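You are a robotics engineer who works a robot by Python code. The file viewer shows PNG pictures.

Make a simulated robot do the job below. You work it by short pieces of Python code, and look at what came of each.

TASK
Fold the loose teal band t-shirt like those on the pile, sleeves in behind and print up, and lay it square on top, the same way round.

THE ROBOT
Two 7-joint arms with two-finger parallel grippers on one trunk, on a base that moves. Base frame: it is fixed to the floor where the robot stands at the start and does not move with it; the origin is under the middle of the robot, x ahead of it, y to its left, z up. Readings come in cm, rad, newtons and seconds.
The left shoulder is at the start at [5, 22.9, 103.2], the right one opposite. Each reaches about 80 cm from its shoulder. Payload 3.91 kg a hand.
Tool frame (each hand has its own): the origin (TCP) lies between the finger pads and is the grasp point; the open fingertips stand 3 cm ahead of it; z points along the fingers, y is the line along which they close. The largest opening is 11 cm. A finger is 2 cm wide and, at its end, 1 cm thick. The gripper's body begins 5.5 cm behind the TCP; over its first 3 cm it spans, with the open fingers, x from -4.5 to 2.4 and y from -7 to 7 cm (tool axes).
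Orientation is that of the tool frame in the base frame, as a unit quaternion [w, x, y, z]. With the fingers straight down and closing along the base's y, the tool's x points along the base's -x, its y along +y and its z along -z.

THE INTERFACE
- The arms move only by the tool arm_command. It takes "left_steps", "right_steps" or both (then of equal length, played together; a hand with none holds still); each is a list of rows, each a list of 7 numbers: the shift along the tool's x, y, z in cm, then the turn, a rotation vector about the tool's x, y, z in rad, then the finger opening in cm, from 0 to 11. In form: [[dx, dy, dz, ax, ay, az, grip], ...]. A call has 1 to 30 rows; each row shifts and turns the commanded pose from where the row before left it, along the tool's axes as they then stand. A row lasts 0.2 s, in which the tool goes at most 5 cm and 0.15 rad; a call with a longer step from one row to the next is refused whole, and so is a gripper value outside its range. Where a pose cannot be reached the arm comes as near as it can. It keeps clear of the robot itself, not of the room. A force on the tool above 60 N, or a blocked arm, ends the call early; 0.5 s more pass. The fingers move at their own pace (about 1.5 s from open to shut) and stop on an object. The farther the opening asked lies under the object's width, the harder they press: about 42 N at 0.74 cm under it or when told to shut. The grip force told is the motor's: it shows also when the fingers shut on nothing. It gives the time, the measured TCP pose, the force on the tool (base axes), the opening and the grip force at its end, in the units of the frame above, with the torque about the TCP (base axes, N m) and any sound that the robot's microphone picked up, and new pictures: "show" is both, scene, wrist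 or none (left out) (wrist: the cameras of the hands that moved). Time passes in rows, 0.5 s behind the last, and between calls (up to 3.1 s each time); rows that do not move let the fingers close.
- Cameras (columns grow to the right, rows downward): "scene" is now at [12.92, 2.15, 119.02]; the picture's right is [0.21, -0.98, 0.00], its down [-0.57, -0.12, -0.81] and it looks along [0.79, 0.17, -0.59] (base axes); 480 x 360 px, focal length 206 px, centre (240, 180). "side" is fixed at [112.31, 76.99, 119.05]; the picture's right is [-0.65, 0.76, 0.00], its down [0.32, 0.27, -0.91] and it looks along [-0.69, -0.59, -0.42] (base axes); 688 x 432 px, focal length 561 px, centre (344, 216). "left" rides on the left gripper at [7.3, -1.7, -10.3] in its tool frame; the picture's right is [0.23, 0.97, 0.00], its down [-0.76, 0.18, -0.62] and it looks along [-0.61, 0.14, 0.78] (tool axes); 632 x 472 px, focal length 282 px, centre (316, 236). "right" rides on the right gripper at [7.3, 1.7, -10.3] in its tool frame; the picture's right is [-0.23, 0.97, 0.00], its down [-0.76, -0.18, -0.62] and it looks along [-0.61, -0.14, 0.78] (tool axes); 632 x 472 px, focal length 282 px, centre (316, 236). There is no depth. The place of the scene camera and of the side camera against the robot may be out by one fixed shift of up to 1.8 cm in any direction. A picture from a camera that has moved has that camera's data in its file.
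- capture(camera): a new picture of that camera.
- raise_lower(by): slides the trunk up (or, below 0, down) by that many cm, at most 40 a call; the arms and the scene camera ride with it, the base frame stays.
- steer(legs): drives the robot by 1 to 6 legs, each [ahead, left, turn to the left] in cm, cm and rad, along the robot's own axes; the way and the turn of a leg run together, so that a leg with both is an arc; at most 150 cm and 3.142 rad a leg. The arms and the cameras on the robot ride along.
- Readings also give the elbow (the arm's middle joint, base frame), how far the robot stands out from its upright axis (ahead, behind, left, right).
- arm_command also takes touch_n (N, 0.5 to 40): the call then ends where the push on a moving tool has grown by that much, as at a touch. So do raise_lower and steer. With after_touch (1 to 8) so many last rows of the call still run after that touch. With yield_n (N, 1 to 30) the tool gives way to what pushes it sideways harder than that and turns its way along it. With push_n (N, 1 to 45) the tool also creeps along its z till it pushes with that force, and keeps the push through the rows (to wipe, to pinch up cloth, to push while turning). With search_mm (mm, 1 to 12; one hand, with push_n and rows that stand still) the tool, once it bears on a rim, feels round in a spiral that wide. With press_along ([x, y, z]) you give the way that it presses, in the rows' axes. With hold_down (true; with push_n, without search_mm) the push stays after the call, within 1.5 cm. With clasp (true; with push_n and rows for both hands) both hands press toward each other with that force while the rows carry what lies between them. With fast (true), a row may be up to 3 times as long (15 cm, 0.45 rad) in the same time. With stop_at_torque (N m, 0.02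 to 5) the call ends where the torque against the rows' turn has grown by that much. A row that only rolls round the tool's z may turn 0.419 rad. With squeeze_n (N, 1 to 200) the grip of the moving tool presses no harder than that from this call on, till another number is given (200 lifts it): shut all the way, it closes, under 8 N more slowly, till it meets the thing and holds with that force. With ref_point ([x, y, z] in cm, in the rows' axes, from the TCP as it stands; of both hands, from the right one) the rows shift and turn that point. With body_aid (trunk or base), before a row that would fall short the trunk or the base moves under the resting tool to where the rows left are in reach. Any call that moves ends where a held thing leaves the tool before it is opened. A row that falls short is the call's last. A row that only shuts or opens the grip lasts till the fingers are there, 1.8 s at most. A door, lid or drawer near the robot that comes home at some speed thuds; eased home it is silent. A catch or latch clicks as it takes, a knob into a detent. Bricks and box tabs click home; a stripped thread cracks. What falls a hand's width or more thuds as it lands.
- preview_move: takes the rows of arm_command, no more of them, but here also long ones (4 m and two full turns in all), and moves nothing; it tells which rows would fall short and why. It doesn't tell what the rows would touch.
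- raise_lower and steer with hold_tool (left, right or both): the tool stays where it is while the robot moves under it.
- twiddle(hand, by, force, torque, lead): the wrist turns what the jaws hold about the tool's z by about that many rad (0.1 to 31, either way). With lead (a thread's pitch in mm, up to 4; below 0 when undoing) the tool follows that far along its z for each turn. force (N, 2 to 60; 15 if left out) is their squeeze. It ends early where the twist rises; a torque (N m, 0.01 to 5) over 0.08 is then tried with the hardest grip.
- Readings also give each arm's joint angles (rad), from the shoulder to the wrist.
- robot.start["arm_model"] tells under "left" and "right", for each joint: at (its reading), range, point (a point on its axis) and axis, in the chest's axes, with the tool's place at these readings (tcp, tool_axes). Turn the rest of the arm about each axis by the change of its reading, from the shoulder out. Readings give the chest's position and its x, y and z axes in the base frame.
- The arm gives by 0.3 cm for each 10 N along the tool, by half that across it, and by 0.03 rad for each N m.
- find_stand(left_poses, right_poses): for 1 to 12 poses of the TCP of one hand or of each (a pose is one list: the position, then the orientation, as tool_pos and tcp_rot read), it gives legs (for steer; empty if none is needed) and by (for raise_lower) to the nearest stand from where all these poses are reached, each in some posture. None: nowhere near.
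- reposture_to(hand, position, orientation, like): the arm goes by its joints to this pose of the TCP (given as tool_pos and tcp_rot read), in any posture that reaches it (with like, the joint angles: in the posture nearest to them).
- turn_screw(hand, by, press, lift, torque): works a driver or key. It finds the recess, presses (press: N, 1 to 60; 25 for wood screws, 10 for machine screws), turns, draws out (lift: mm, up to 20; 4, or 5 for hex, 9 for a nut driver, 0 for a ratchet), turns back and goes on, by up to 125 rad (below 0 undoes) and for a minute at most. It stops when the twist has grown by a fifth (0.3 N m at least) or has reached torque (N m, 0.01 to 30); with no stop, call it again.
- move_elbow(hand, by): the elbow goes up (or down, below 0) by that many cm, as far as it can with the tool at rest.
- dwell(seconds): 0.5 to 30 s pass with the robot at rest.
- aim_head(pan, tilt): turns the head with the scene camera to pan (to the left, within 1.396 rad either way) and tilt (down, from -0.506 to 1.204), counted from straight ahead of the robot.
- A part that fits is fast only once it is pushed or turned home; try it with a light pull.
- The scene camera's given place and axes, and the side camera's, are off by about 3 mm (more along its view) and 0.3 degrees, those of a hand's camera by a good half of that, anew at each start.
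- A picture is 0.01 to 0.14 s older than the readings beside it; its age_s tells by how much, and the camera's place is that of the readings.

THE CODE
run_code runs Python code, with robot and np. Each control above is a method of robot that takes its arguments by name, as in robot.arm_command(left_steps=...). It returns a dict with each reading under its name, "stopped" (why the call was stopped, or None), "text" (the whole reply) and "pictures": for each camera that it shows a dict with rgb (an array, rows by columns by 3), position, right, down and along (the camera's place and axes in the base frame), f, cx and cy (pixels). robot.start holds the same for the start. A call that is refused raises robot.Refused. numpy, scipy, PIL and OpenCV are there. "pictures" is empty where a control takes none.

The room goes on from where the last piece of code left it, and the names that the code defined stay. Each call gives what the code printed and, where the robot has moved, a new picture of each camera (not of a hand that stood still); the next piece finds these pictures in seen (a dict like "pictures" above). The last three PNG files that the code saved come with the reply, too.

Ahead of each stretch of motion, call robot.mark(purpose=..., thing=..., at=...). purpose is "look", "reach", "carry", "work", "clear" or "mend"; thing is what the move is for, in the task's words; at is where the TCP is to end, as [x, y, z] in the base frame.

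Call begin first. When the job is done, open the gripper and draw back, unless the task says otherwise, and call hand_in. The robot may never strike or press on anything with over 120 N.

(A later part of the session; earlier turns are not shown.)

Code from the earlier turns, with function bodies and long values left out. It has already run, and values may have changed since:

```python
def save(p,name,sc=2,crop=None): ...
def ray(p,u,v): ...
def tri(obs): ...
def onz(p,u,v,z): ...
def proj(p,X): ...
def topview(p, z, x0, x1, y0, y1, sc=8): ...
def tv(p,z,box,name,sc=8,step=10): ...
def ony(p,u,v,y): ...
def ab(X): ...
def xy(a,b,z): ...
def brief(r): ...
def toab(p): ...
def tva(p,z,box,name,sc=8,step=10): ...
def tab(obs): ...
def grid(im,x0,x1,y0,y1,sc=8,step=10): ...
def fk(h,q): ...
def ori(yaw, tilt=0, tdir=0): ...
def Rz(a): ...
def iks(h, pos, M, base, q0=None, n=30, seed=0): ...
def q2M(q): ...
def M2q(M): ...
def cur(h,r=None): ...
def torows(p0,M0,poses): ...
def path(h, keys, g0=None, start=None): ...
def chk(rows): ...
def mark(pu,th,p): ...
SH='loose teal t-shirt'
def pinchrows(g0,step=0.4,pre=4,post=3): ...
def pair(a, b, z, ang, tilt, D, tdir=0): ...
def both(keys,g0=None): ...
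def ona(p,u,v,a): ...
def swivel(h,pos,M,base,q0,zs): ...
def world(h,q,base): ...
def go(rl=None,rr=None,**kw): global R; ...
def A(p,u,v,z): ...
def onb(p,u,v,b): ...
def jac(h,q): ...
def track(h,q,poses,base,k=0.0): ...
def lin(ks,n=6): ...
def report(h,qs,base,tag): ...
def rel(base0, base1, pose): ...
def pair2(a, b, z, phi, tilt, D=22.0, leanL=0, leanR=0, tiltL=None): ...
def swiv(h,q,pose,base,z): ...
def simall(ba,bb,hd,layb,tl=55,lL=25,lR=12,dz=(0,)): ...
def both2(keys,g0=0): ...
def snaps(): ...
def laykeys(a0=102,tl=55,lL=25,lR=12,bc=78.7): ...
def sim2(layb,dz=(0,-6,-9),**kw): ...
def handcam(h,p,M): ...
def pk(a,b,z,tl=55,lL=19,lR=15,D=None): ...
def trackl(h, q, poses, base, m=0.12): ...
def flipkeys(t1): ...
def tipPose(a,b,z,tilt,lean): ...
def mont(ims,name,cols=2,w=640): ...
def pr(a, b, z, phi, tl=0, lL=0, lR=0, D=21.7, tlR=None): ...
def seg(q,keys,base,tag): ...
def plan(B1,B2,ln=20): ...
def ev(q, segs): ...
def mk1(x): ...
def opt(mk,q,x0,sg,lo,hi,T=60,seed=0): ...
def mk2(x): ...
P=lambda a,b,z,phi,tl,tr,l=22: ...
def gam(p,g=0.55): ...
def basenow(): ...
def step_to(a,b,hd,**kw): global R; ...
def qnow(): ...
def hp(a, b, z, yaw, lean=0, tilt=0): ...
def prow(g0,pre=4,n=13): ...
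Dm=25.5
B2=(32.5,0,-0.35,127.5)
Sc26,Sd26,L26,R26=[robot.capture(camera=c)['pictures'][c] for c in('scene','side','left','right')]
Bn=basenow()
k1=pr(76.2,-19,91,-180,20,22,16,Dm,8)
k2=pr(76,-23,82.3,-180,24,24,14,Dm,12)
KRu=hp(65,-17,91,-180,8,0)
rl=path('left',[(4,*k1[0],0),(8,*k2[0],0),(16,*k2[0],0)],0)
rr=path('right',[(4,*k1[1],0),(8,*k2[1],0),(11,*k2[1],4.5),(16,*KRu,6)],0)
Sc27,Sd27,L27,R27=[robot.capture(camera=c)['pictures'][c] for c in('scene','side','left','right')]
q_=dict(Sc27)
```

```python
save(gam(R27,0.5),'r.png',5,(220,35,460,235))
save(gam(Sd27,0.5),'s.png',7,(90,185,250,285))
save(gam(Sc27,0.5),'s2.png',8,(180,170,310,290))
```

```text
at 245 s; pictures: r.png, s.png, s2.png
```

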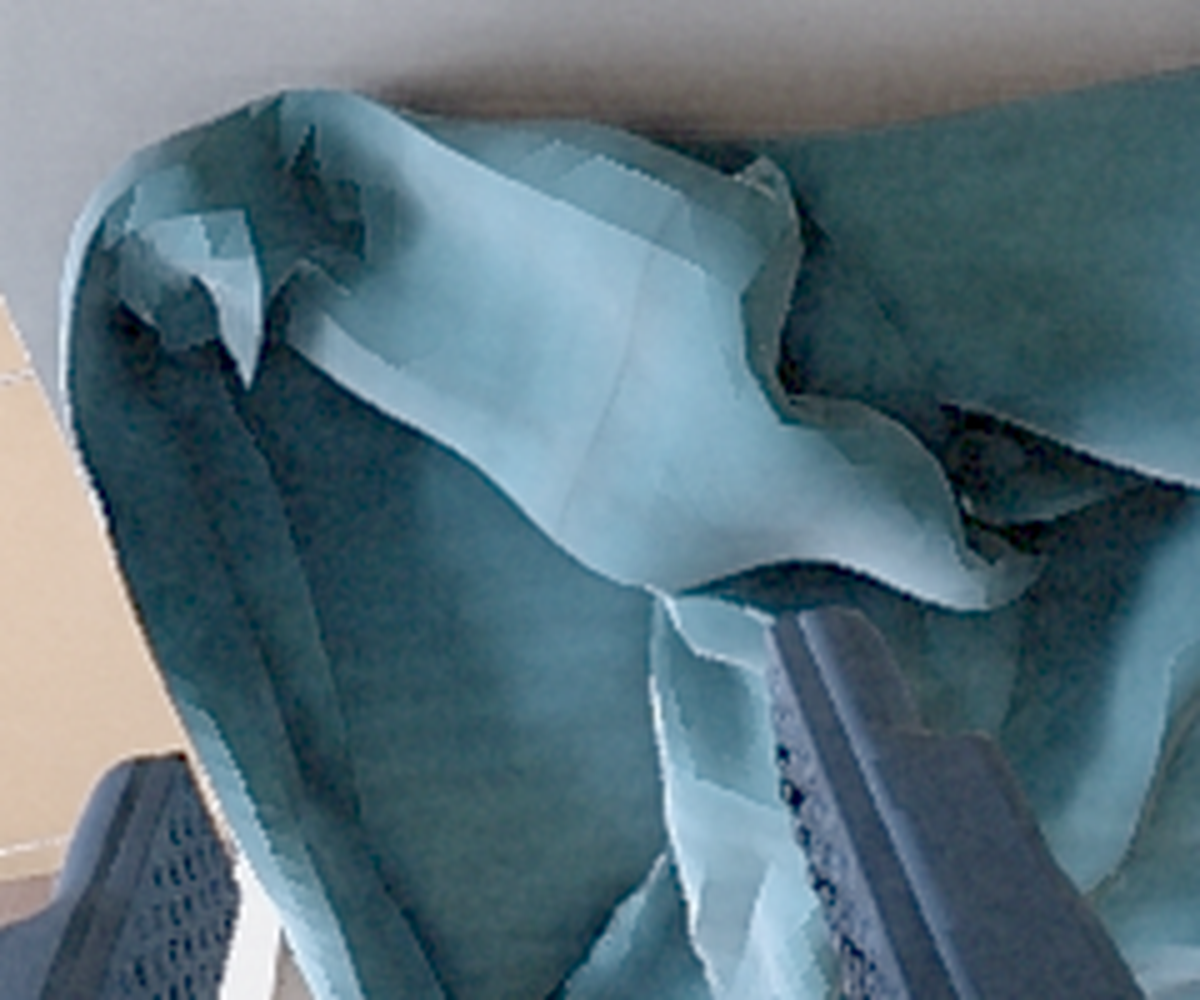

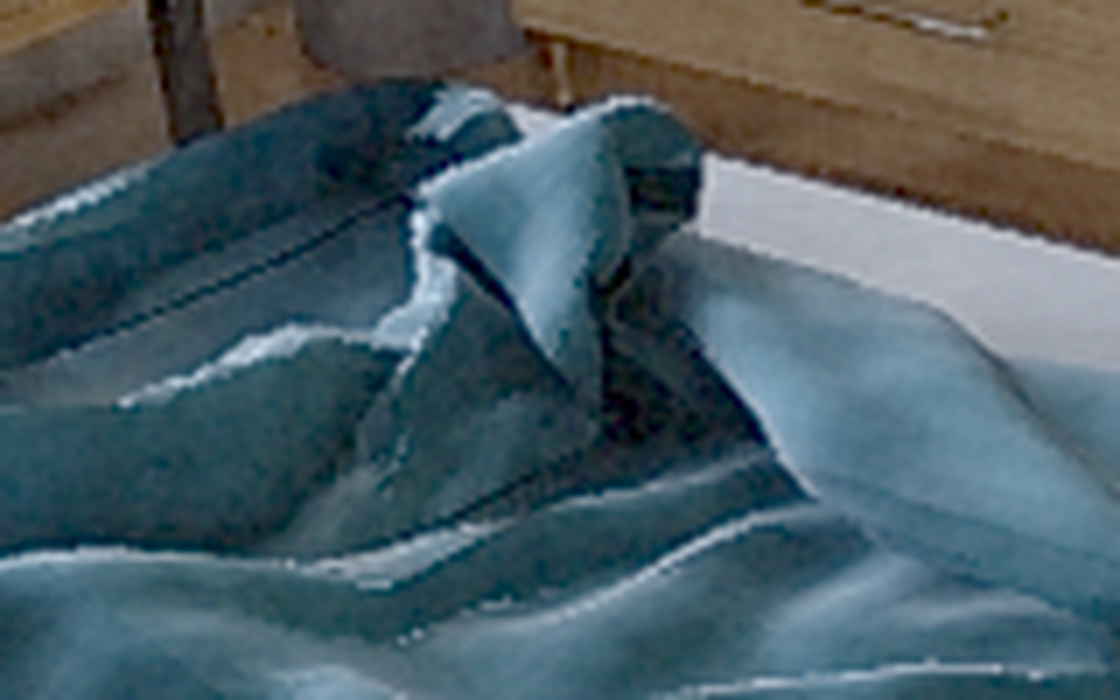

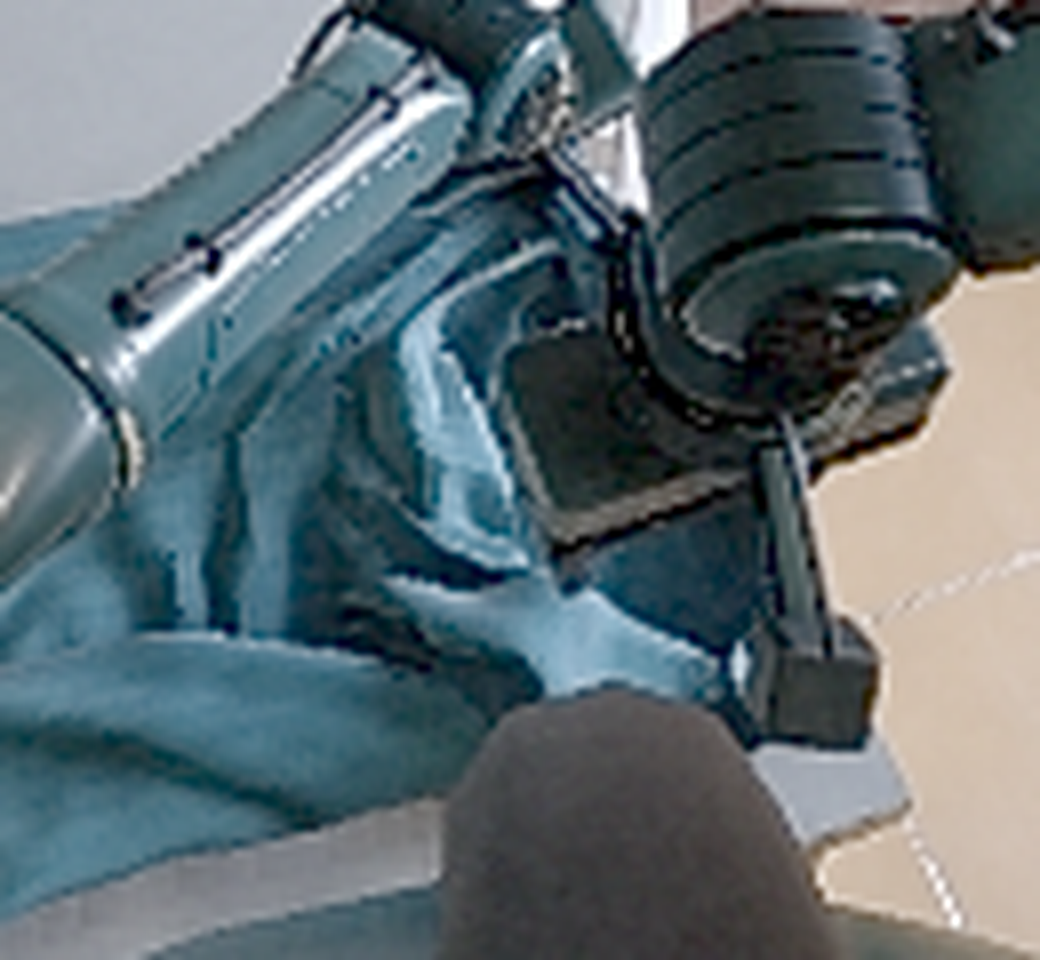

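```python
print('J',tab([(R27,351,154),(Sc27,246.9,241.3),(Sd27,150,212.9)]))
print('T',tab([(R27,427,150),(Sc27,228.1,242.8),(Sd27,175.3,245.7)]))
print('K',tab([(R27,373,67),(Sd27,190,207.9)]))
for n,uv in dict(seamend=(332,142),seamtop=(350,85),corner=(270,110),hem1=(279,103),top=(285,54)).items():
    print(n,[A(R27,*uv,z).tolist() for z in(79,81,83)])
q_=dict(R27);q_['rgb']=gam(R27,0.55);tva(q_,81.5,(56,86,-32,2),'a.png',28,2)
```

```text
J (array([ 68.81, -14.95,  81.85]), array([0.3 , 0.27, 0.11]))
T (array([71.3 , -8.5 , 79.24]), array([0.98, 1.42, 0.81]))
K (array([ 62.98, -12.15,  81.02]), array([0.02, 0.02]))
seamend [[68.9, -16.1, 79.0], [67.9, -16.0, 81.0], [66.8, -16.0, 83.0]]
seamtop [[64.5, -13.8, 79.0], [63.8, -13.9, 81.0], [63.1, -14.0, 83.0]]
corner [[64.8, -20.6, 79.0], [64.1, -20.2, 81.0], [63.4, -19.8, 83.0]]
hem1 [[64.5, -19.7, 79.0], [63.8, -19.4, 81.0], [63.1, -19.0, 83.0]]
top [[61.2, -18.2, 79.0], [60.8, -17.9, 81.0], [60.4, -17.7, 83.0]]
at 245 s; pictures: a.png
```

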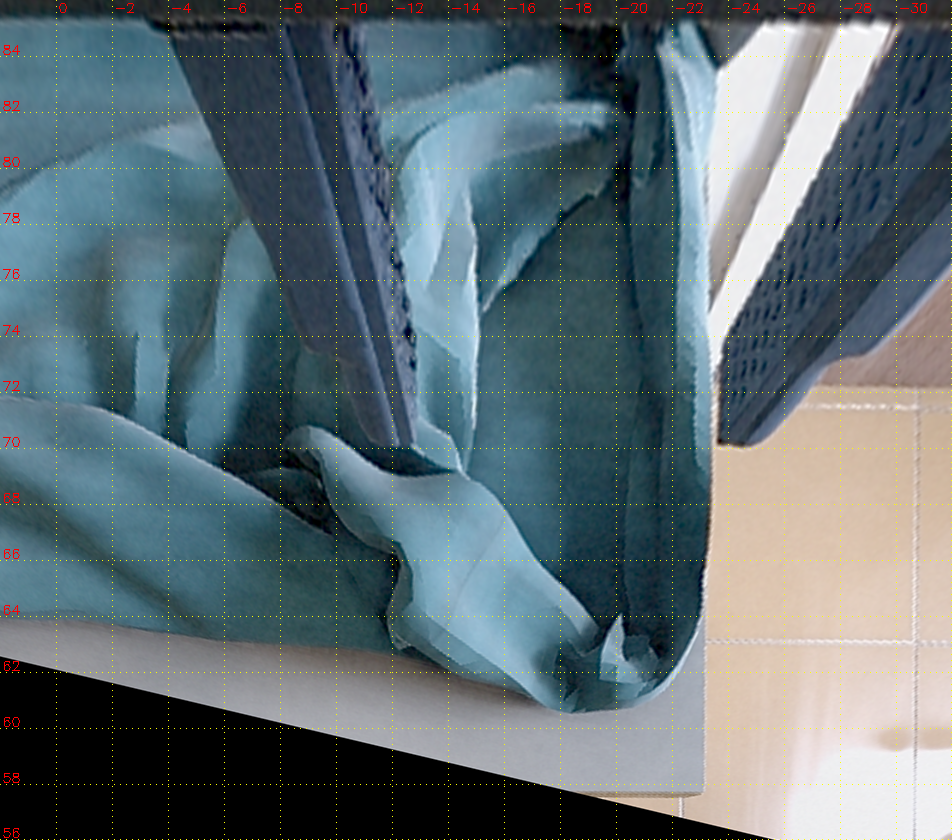

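```python
K1=hp(66.0,-15.4,85,-209,12);K2=hp(66.3,-15.2,79.6,-209,12)
rr=path('right',[(4,*K1,6),(7,*K2,6)])
mark('mend',SH,K2[0])
go(None,rr,show='none')
R28a=robot.capture(camera='right')['pictures']['right']
rows=[[0,0,0,0,0,0,float(g)] for g in (5.2,4.4,3.6,2.8,2.0,1.2)]+[[0,0,0,0,0,0,0]]*3
R=robot.arm_command(right_steps=rows,squeeze_n=20,show='none');brief(R)
save(gam(R28a,0.55),'r.png',1.5)
```

```text
[(7, np.float64(1.89), np.float64(0.127))] every row is in reach
stopped None t 246.6
left ab [ 88.79 -22.97  82.4 ] F [-0.7, 1.6, 2.5] open 0.55 gf 36.3 elbow [ 63.1   6.9 105.9] q [0.735, -0.157, -0.728, 0.693, 0.222, -0.808, 1.098]
right ab [ 65.71 -14.89  82.48] F [0.4, -0.5, 0.2] open 6.0 gf 0.1 elbow [ 52.7 -38.4 113.7] q [1.127, 0.271, -1.957, 1.695, 0.82, -1.223, 1.854]
base ab [32.2  0.3] -0.137 chest z 127.44 out [63.0, 30.0, 30.0, 35.0]
stopped None t 260.3
left ab [ 88.78 -22.96  82.4 ] F [-0.7, 1.6, 2.5] open 0.55 gf 35.9 elbow [ 63.1   6.9 105.9] q [0.735, -0.157, -0.728, 0.693, 0.222, -0.808, 1.098]
right ab [ 65.68 -14.88  82.47] F [0.5, -0.3, 0.0] open 0.25 gf 21.7 elbow [ 52.5 -38.4 113.6] q [1.124, 0.272, -1.953, 1.695, 0.817, -1.227, 1.854]
base ab [32.2  0.3] -0.137 chest z 127.44 out [63.0, 30.0, 30.0, 35.0]
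at 261 s; pictures: scene, right, side, r.png
```

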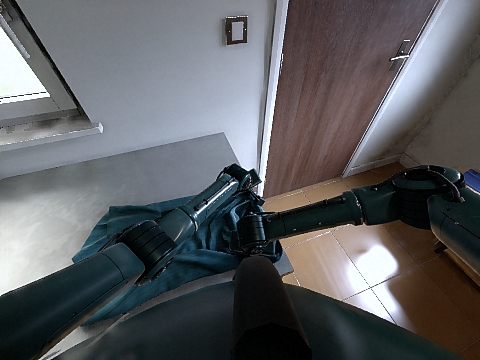

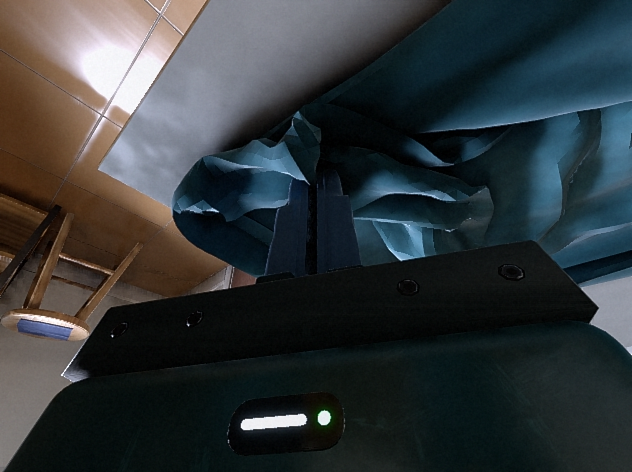

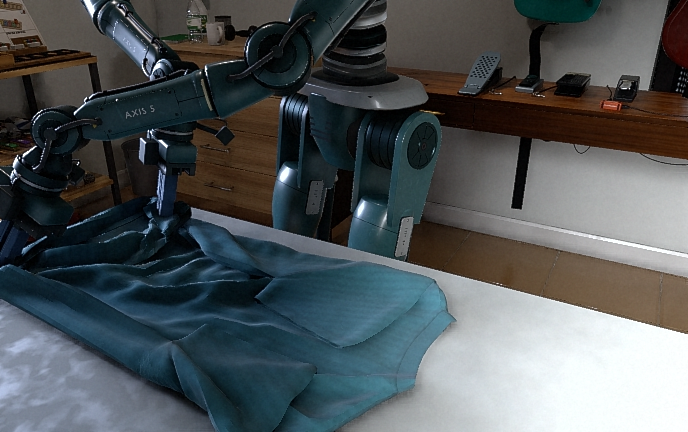

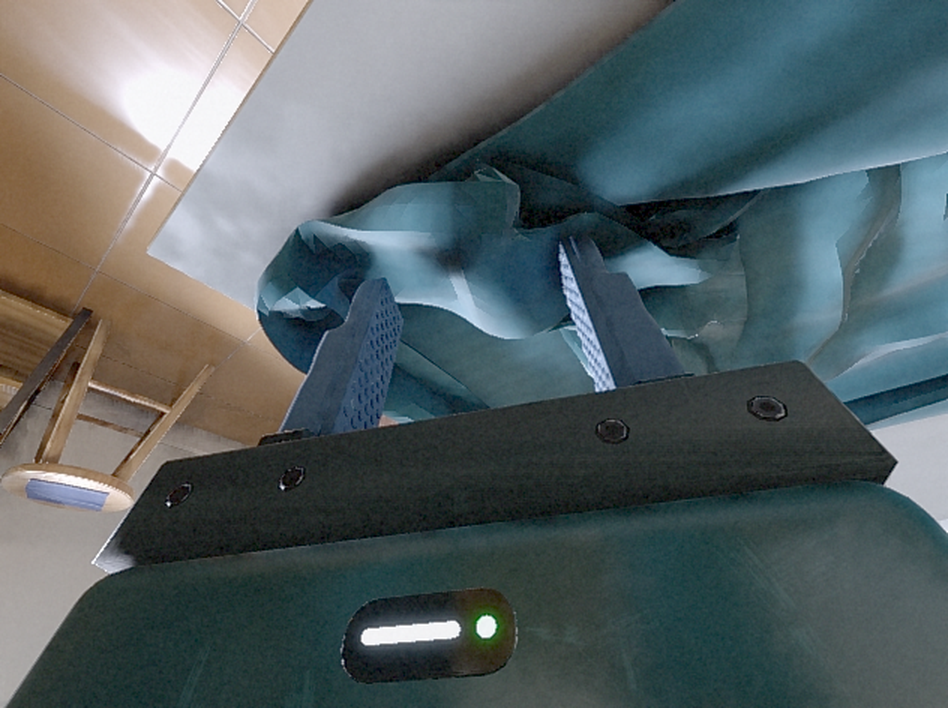

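```python
brief(R)
K1=hp(65,-18,84,-215,10);K2=hp(59,-24,84,-235,6)
seg(qnow(),[(cur('left')[:2],K1),(cur('left')[:2],K2)],basenow(),'x')
rr=path('right',[(3,*K1,0),(8,*K2,0)],0)
mark('mend',SH,K2[0])
go(None,rr,show='none')
Sc28,Sd28,R28=[robot.capture(camera=c)['pictures'][c] for c in('scene','side','right')]
save(gam(Sd28,0.55),'s.png',2.6,(0,150,480,432))
save(gam(R28,0.55),'r.png',1.6)
q_=dict(Sc28);q_['rgb']=gam(Sc28,0.6);tva(q_,78.3,(50,105,-35,45),'a.png',12,5)
```

```text
stopped None t 260.3
left ab [ 88.78 -22.96  82.4 ] F [-0.7, 1.6, 2.5] open 0.55 gf 35.9 elbow [ 63.1   6.9 105.9] q [0.735, -0.157, -0.728, 0.693, 0.222, -0.808, 1.098]
right ab [ 65.68 -14.88  82.47] F [0.5, -0.3, 0.0] open 0.25 gf 21.7 elbow [ 52.5 -38.4 113.6] q [1.124, 0.272, -1.953, 1.695, 0.817, -1.227, 1.854]
base ab [32.2  0.3] -0.137 chest z 127.44 out [63.0, 30.0, 30.0, 35.0]
   x left margin 0.23 (j2) |q6|min 0.79 maxstep 0.00 elbow b max 7 zmin 106 end q [ 0.75 -0.17 -0.73  0.66  0.23 -0.79  1.09] elb [ 63.   7. 106.]
   x right margin 0.49 (j4) |q6|min 1.24 maxstep 0.03 elbow b max -39 zmin 114 end q [ 1.15  0.66 -1.87  2.02  0.91 -1.3   2.15] elb [ 45. -47. 116.]
[(8, np.float64(2.26), np.float64(0.071))] every row is in reach
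stopped None t 262.6
left ab [ 88.8  -22.94  82.39] F [-0.8, 1.2, 2.8] open 0.55 gf 36.0 elbow [ 63.1   6.8 106. ] q [0.737, -0.159, -0.728, 0.688, 0.223, -0.803, 1.096]
right ab [ 58.82 -23.69  87.01] F [0.7, -0.5, -0.3] open 0.25 gf 21.4 elbow [ 45.2 -47.4 116.5] q [1.15, 0.66, -1.876, 2.026, 0.906, -1.297, 2.155]
base ab [32.2  0.3] -0.137 chest z 127.55 out [63.0, 30.0, 30.0, 47.0]
at 263 s; pictures: scene, right, side, s.png, r.png, a.png
```

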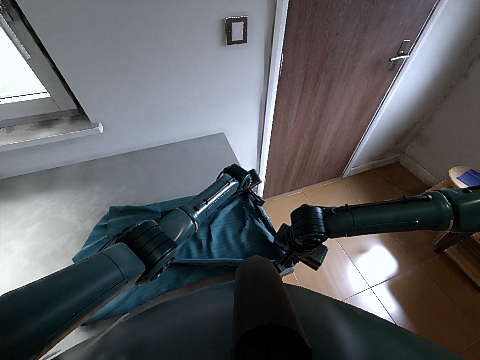

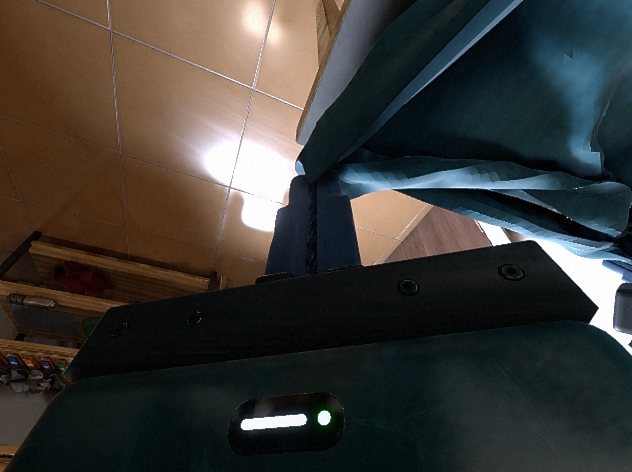

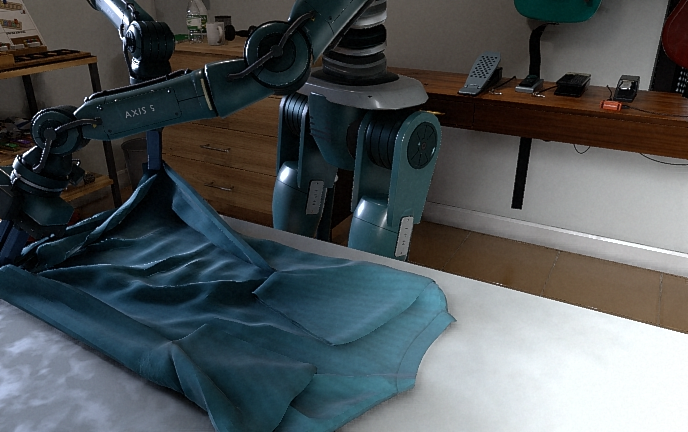

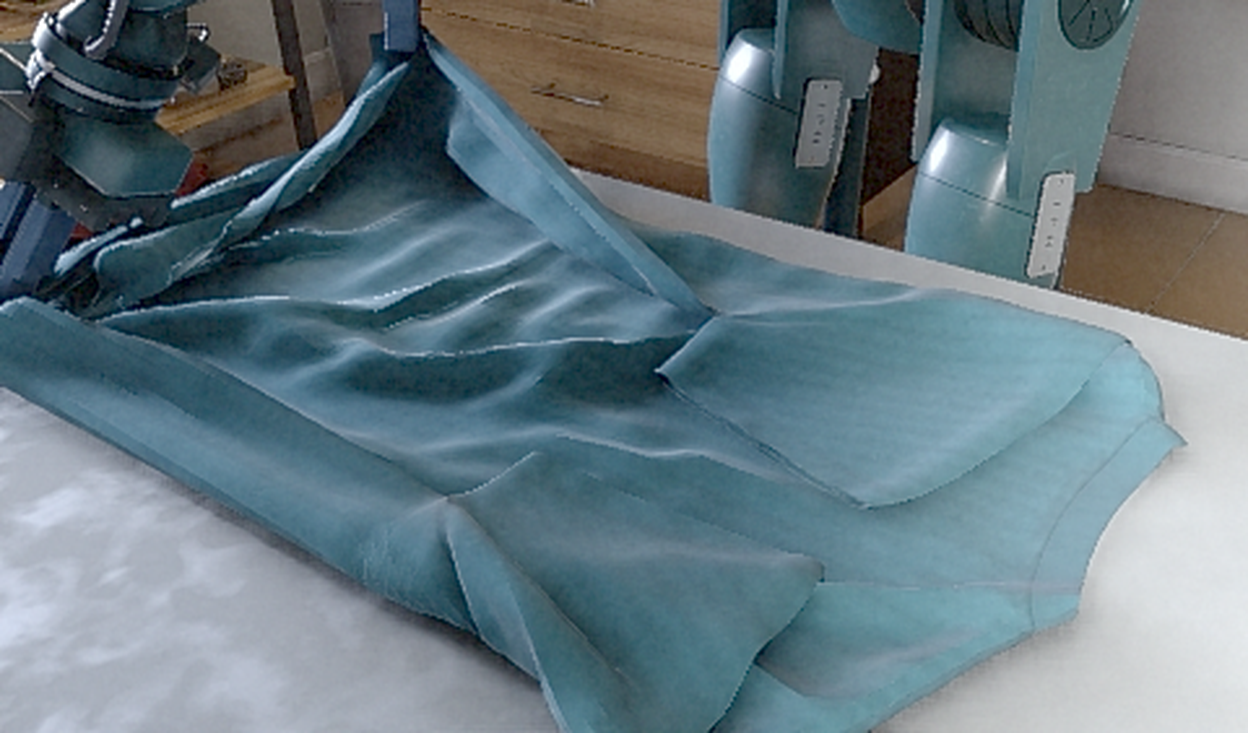

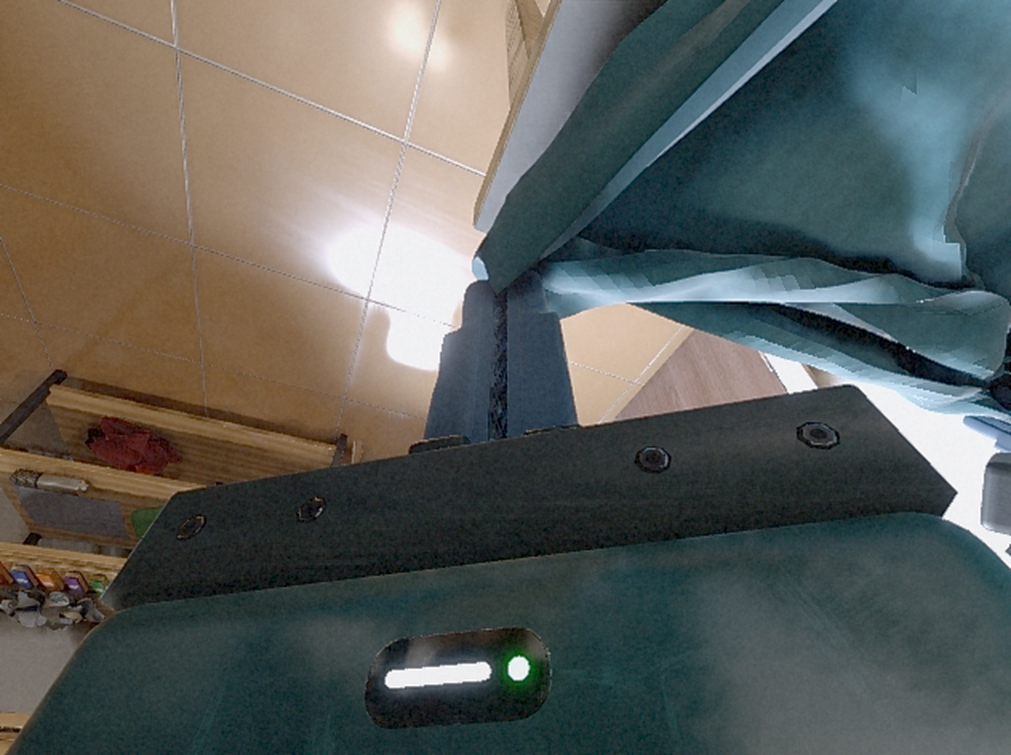

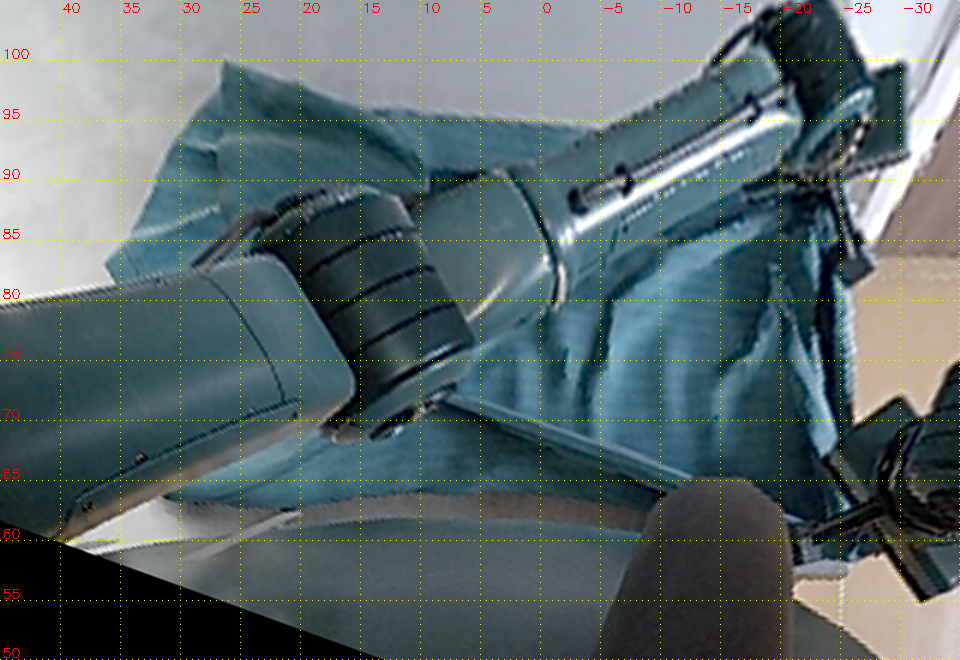

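```python
for n,uv in dict(nCuffTop=(868,507),nCuffBot=(657,372),nArmpit=(712,316),nShoulder=(1130,340),nNeck=(1186,442),fNeck=(1078,612),fCuffTop=(822,572),fCuffBot=(535,455),fArmpit=(450,497)).items():
    print(n,A(Sd28,uv[0]/2.6,150+uv[1]/2.6,78.6))
pl,Ml,_=cur('left')
KT=hp(54,-22.5,81.5,-240,3);KM=hp(63,-25.3,85,-235,6);KE=hp(72.5,-27,80.3,-225,10)
LU=(pl-8*Ml[:,2]+np.array([0,0,1.5]),Ml);LP=hp(86,8,93,-180,15)
seg(qnow(),[((pl,Ml),KT),(LU,KT),(LP,KM),(LP,KE)],basenow(),'x')
rl=path('left',[(4,pl,Ml,0),(7,pl,Ml,4),(10,*LU,4.5),(19,*LP,6)],0)
for i in(4,5,6): rl[i][6]=4.0
rr=path('right',[(4,*KT,0),(9,*KT,0),(14,*KM,0),(19,*KE,0)],0)
mark('mend',SH,KE[0])
go(rl,rr,squeeze_n=200,show='none')
Sc29,Sd29,R29,L29=[robot.capture(camera=c)['pictures'][c] for c in('scene','side','right','left')]
save(gam(Sd29,0.55),'s.png',2.6,(0,150,480,432))
q_=dict(Sc29);q_['rgb']=gam(Sc29,0.6);tva(q_,78.3,(50,105,-35,45),'a.png',12,5)
```

```text
nCuffTop [80.5 25.6 78.6]
nCuffBot [76.1 10.7 78.6]
nArmpit [70.1  9.9 78.6]
nShoulder [61.5 30.8 78.6]
nNeck [69.  36.4 78.6]
fNeck [82.3 36.3 78.6]
fCuffTop [85.1 26.1 78.6]
fCuffBot [84.6 10.1 78.6]
fArmpit [88.9  8.9 78.6]
   x left margin 0.22 (j6) |q6|min 0.79 maxstep 0.11 elbow b max 31 zmin 102 end q [ 0.48  0.58 -0.51  1.85  0.55 -1.78  0.91] elb [ 63.  31. 105.]
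   x right margin 0.43 (j4) |q6|min 1.12 maxstep 0.06 elbow b max -42 zmin 115 end q [ 1.18  0.43 -1.85  1.46  1.03 -1.12  1.69] elb [ 50. -42. 116.]
[(19, np.float64(4.55), np.float64(0.049)), (19, np.float64(2.6), np.float64(0.038))] every row is in reach
stopped None t 268.1
left ab [85.28  7.96 95.78] F [-0.1, -0.1, -0.1] open 6.0 gf 0.2 elbow [ 63.2  30.9 104.8] q [0.469, 0.59, -0.511, 1.859, 0.559, -1.778, 0.909]
right ab [ 72.18 -26.66  83.24] F [0.1, -0.5, -0.3] open 0.25 gf 41.9 elbow [ 50.5 -42.6 115.8] q [1.178, 0.429, -1.854, 1.473, 1.026, -1.131, 1.703]
base ab [32.2  0.3] -0.137 chest z 127.41 out [50.0, 30.0, 47.0, 41.0]
at 268 s; pictures: scene, right, left, side, s.png, a.png
```

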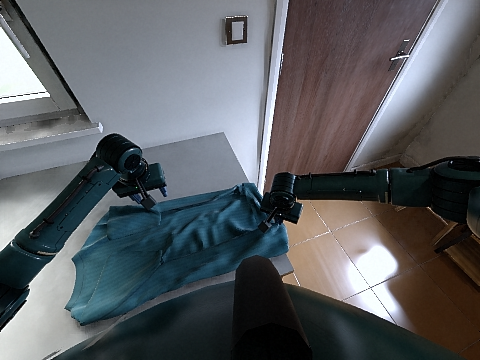

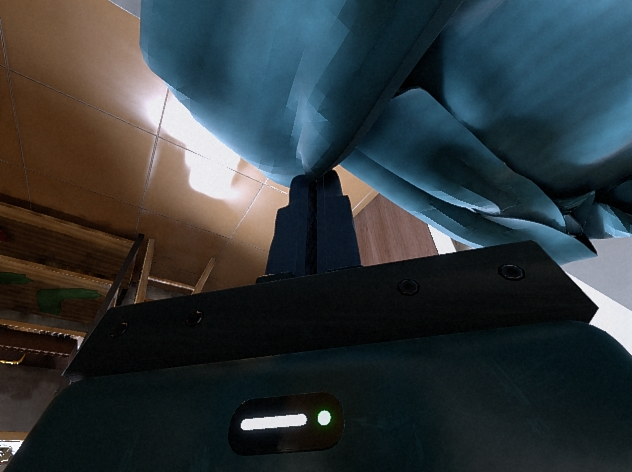

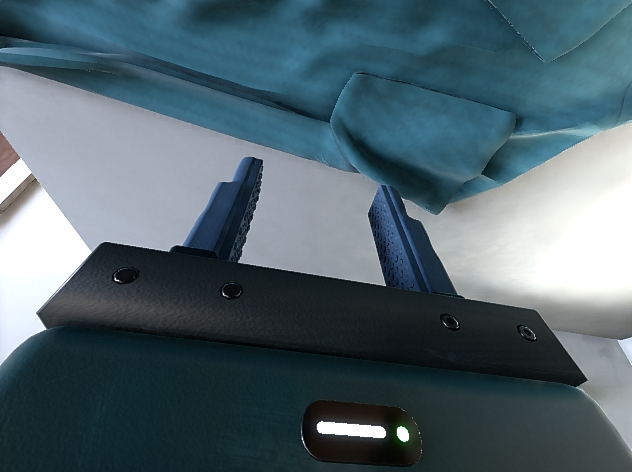

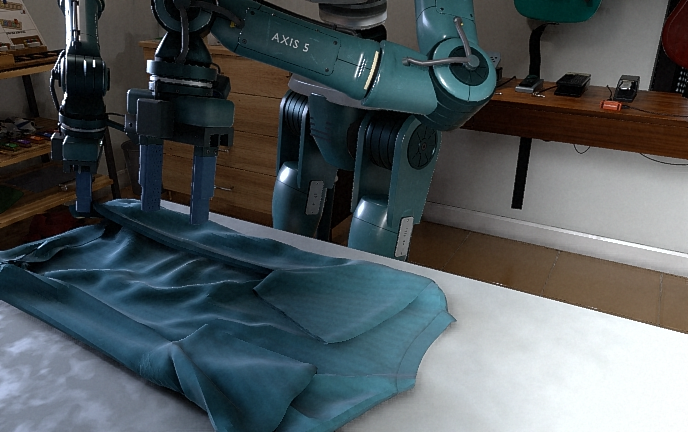

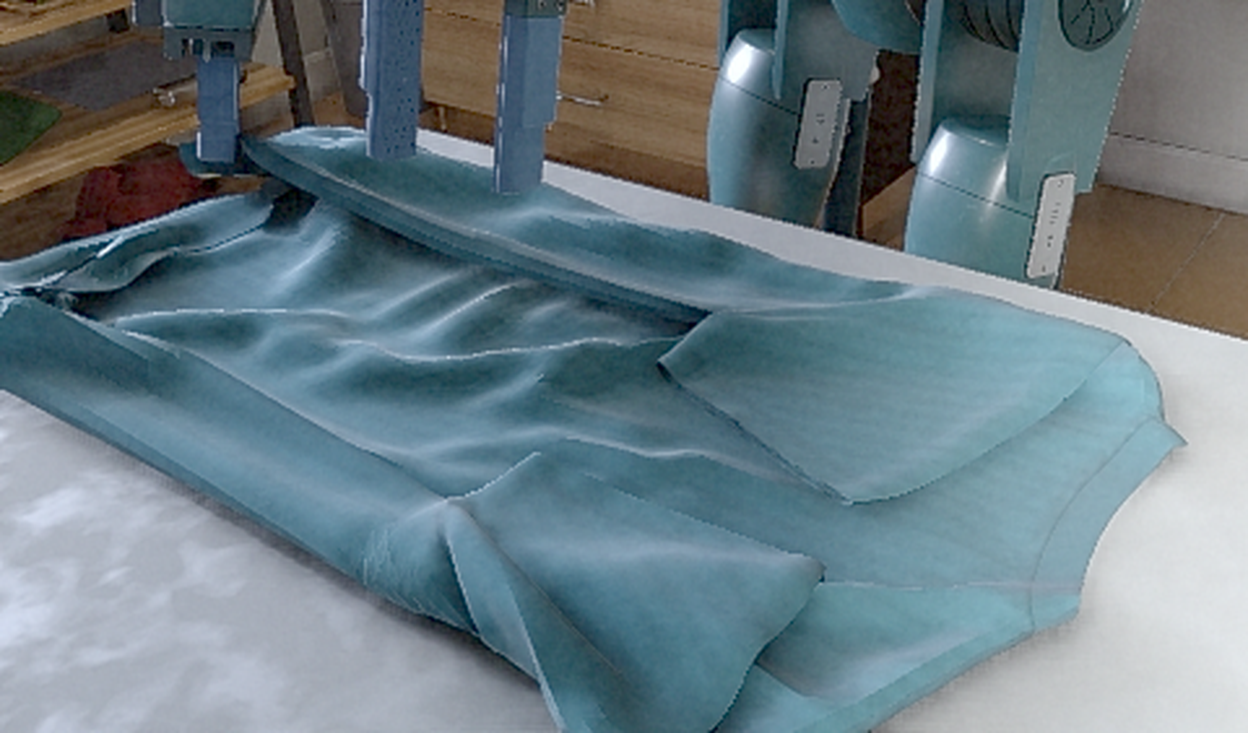

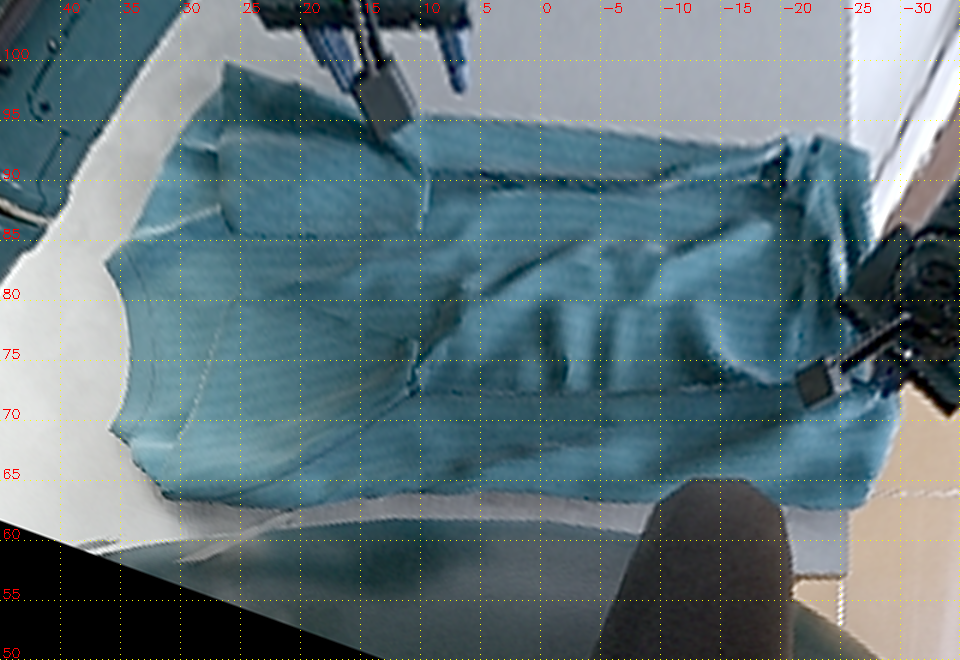

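```python
pr_,Mr,_=cur('right')
LG=hp(87,18,84,-180,10);RG=hp(89,-14,85,-180,22)
RU=(pr_+np.array([1,0.5,6]),Mr)
seg(qnow(),[(LG,RU),(LG,RG),(hp(87.5,18,78,-180,10),hp(91.5,-14,78,-180,24))],basenow(),'x')
rl=path('left',[(12,*LG,5)])
rr=path('right',[(3,pr_,Mr,4),(6,*RU,4.5),(12,*RG,5)],0)
for i in(0,1,2): rr[i][6]=4.0
mark('mend',SH,RG[0])
go(rl,rr,show='none')
Sc30,Sd30,R30,L30=[robot.capture(camera=c)['pictures'][c] for c in('scene','side','right','left')]
save(gam(Sd30,0.55),'s.png',2.6,(0,150,480,432))
save(gam(R30,0.55),'r.png',1.6);save(gam(L30,0.55),'l.png',1.6)
```

```text
x left margin 0.26 (j6) |q6|min 1.34 maxstep 0.04 elbow b max 36 zmin 104 end q [ 0.28  0.67 -0.46  1.47  0.61 -1.34  0.65] elb [ 59.  35. 104.]
   x right FAIL
[(12, np.float64(1.12), np.float64(0.007)), (12, np.float64(4.88), np.float64(0.136))] every row is in reach
stopped None t 271.3
left ab [86.46 18.03 86.97] F [0.1, -0.4, 0.2] open 5.1 gf 0.1 elbow [ 59.4  36.5 105.5] q [0.267, 0.745, -0.407, 1.669, 0.663, -1.491, 0.709]
right ab [ 87.81 -14.04  87.8 ] F [0.7, -0.5, 0.0] open 5.08 gf 0.0 elbow [ 57.9 -29.7 117. ] q [1.241, -0.051, -1.827, 0.902, 1.147, -0.902, 0.826]
base ab [32.2  0.3] -0.137 chest z 127.46 out [60.0, 30.0, 51.0, 30.0]
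at 271 s; pictures: scene, right, left, side, s.png, r.png, l.png
```

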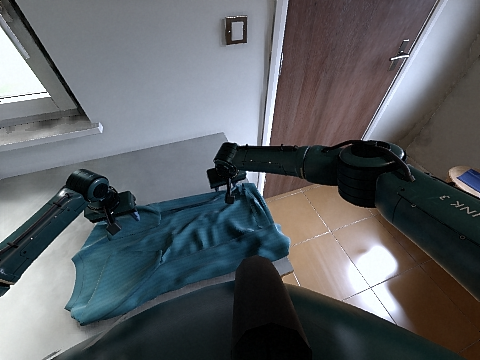

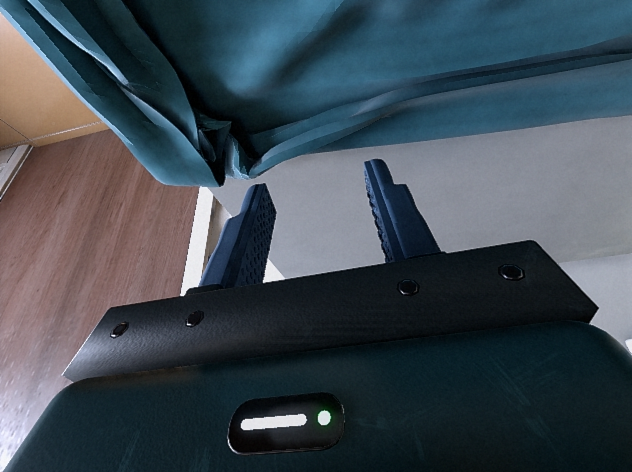

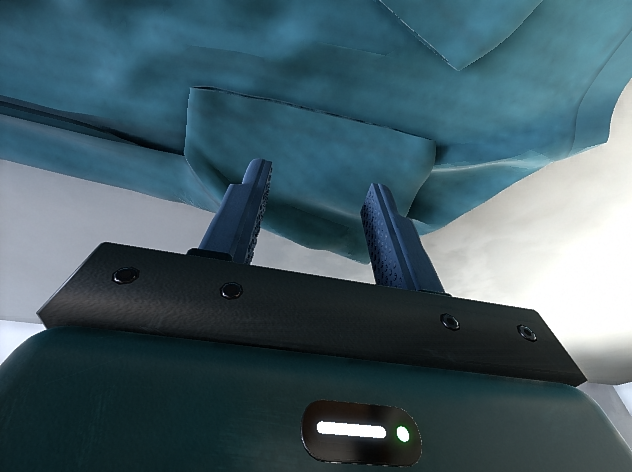

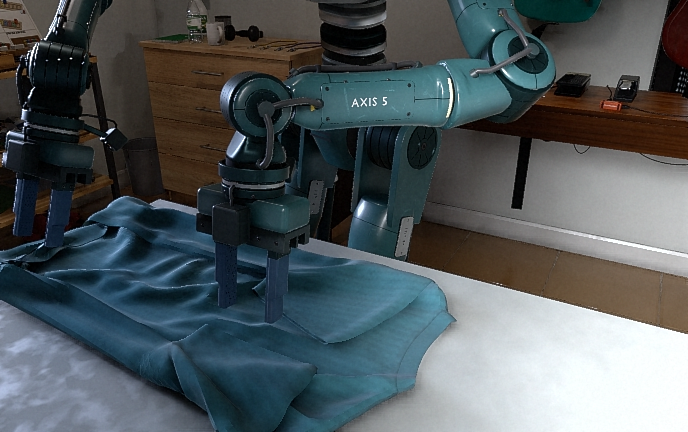

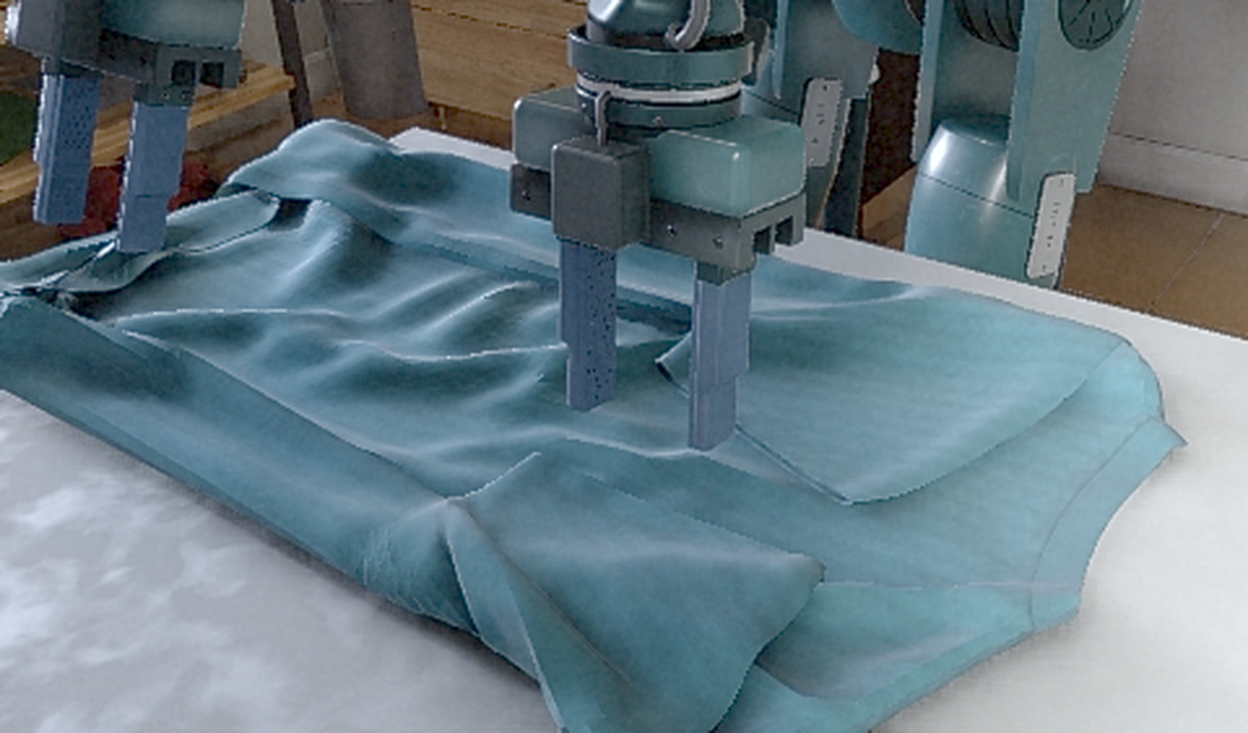

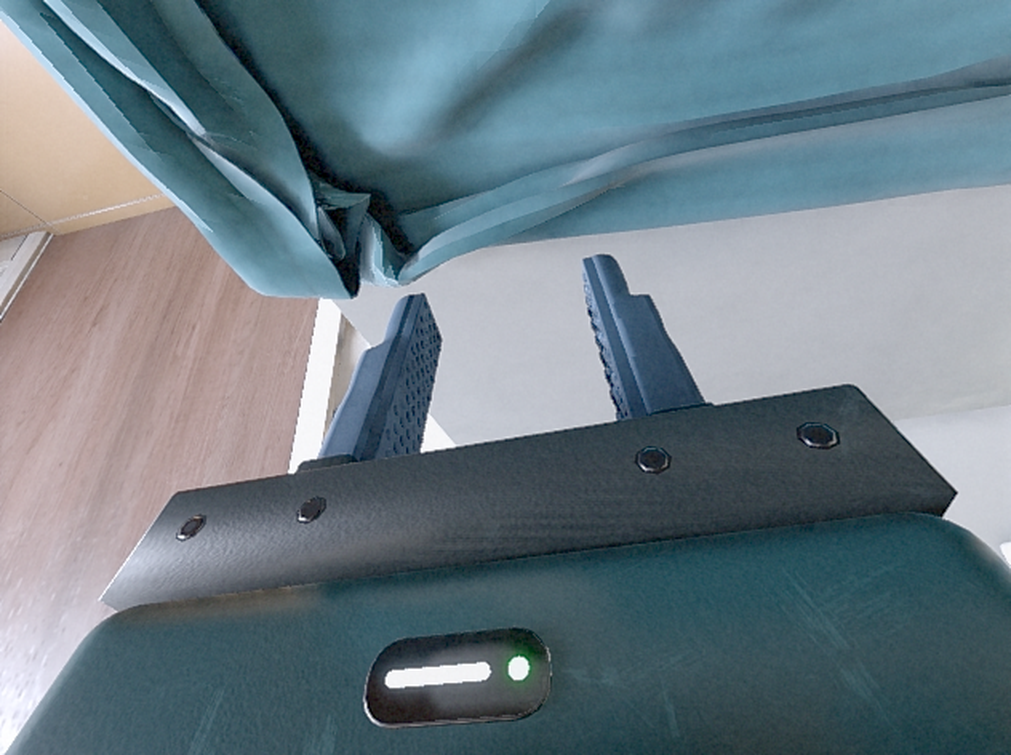

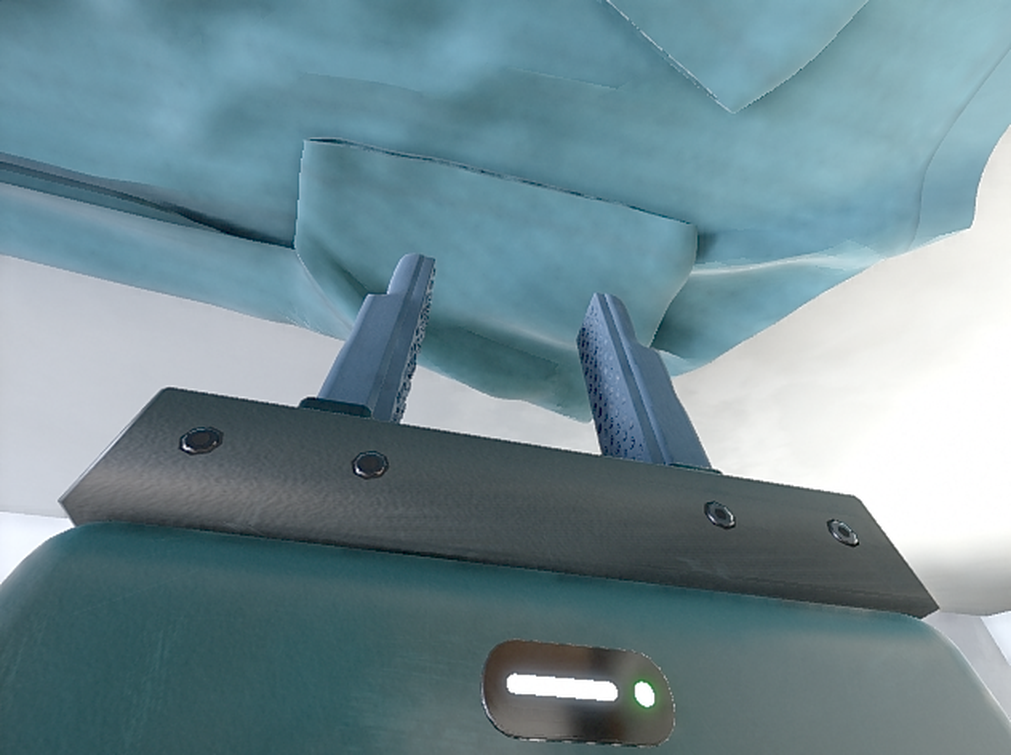

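```python
print(A(L30,305/1.6,140/1.6,78.5),A(L30,697/1.6,227/1.6,78.5),A(L30,500/1.6,175/1.6,78.5))
LG=hp(87.0,18.3,78.9,-180,10)
mark('mend',SH,LG[0])
go(path('left',[(3,*LG,5)]),None,show='none')
R=robot.arm_command(left_steps=prow(5,3,8),push_n=4,show='none');brief(R)
```

```text
[85.8  9.9 78.5] [85.5 25.6 78.5] [85.3 17.2 78.5]
[(3, np.float64(1.71), np.float64(0.003))] every row is in reach
stopped None t 272.4
left ab [86.42 18.23 81.78] F [-0.2, -0.4, -0.2] open 5.1 gf 0.1 elbow [ 58.7  35.2 104.2] q [0.248, 0.689, -0.436, 1.525, 0.623, -1.365, 0.67]
right ab [ 87.82 -14.04  87.8 ] F [0.8, -0.4, -0.3] open 5.08 gf 0.1 elbow [ 57.9 -29.7 117. ] q [1.241, -0.049, -1.827, 0.904, 1.145, -0.902, 0.829]
base ab [32.2  0.3] -0.137 chest z 127.46 out [60.0, 30.0, 49.0, 30.0]
stopped None t 281.4
left ab [86.64 18.16 81.06] F [0.0, -1.5, 3.5] open 0.4 gf 10.9 elbow [ 58.7  34.9 104. ] q [0.251, 0.675, -0.442, 1.494, 0.618, -1.34, 0.658]
right ab [ 87.79 -14.04  87.83] F [0.8, -0.4, -0.2] open 5.08 gf 0.1 elbow [ 57.9 -29.7 117. ] q [1.241, -0.049, -1.827, 0.904, 1.145, -0.902, 0.829]
base ab [32.2  0.3] -0.137 chest z 127.46 out [60.0, 30.0, 49.0, 30.0]
at 281 s; pictures: scene, left, side
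```

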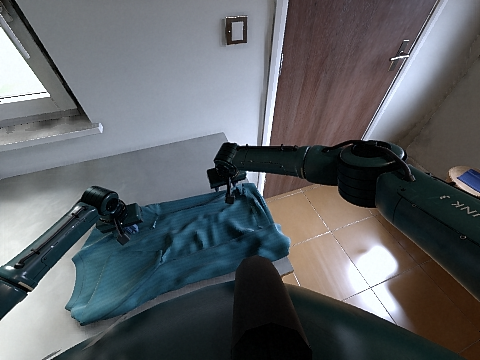

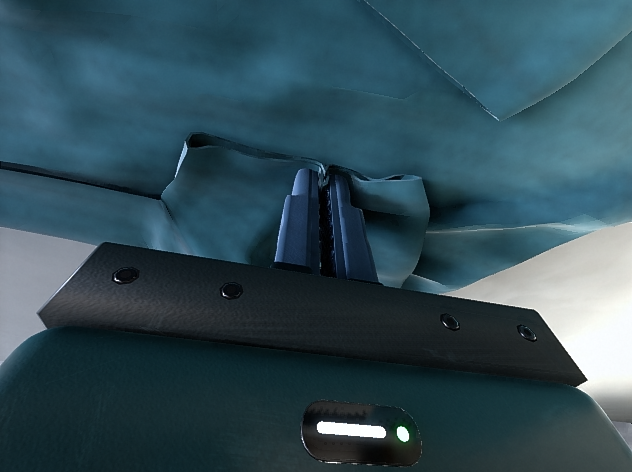

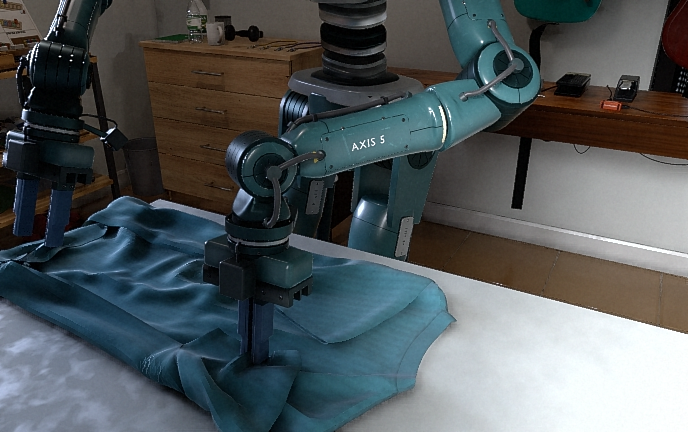

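```python
K1=hp(84.5,18.2,81.5,-178,10);K2=hp(74.5,17.8,80.8,-168,8)
mark('mend',SH,K2[0])
go(path('left',[(3,*K1,0),(9,*K2,0)],0),None,show='none')
def look(box=(50,105,-35,45),z=78.3,g=0.6,sc=12):
    P_={c:robot.capture(camera=c)['pictures'][c] for c in('scene','side','right','left')}
    q_=dict(P_['scene']);q_['rgb']=gam(q_,g);tva(q_,z,box,'a.png',sc,5)
    q_=dict(P_['side']);q_['rgb']=gam(q_,g);tva(q_,z,box,'b.png',sc,5)
    return P_
V31=look()
```

```text
[(9, np.float64(2.1), np.float64(0.03))] every row is in reach
stopped None t 283.7
left ab [74.11 17.81 83.6 ] F [0.5, -0.3, 0.0] open 0.38 gf 10.2 elbow [ 51.4  39.4 104.2] q [-0.105, 0.745, -0.349, 1.988, 0.517, -1.503, 1.093]
right ab [ 87.81 -14.03  87.81] F [0.5, -0.4, -0.2] open 5.08 gf 0.2 elbow [ 57.9 -29.7 117. ] q [1.241, -0.049, -1.827, 0.904, 1.145, -0.902, 0.829]
base ab [32.2  0.3] -0.137 chest z 127.45 out [60.0, 30.0, 51.0, 30.0]
at 284 s; pictures: scene, left, side, a.png, b.png
```

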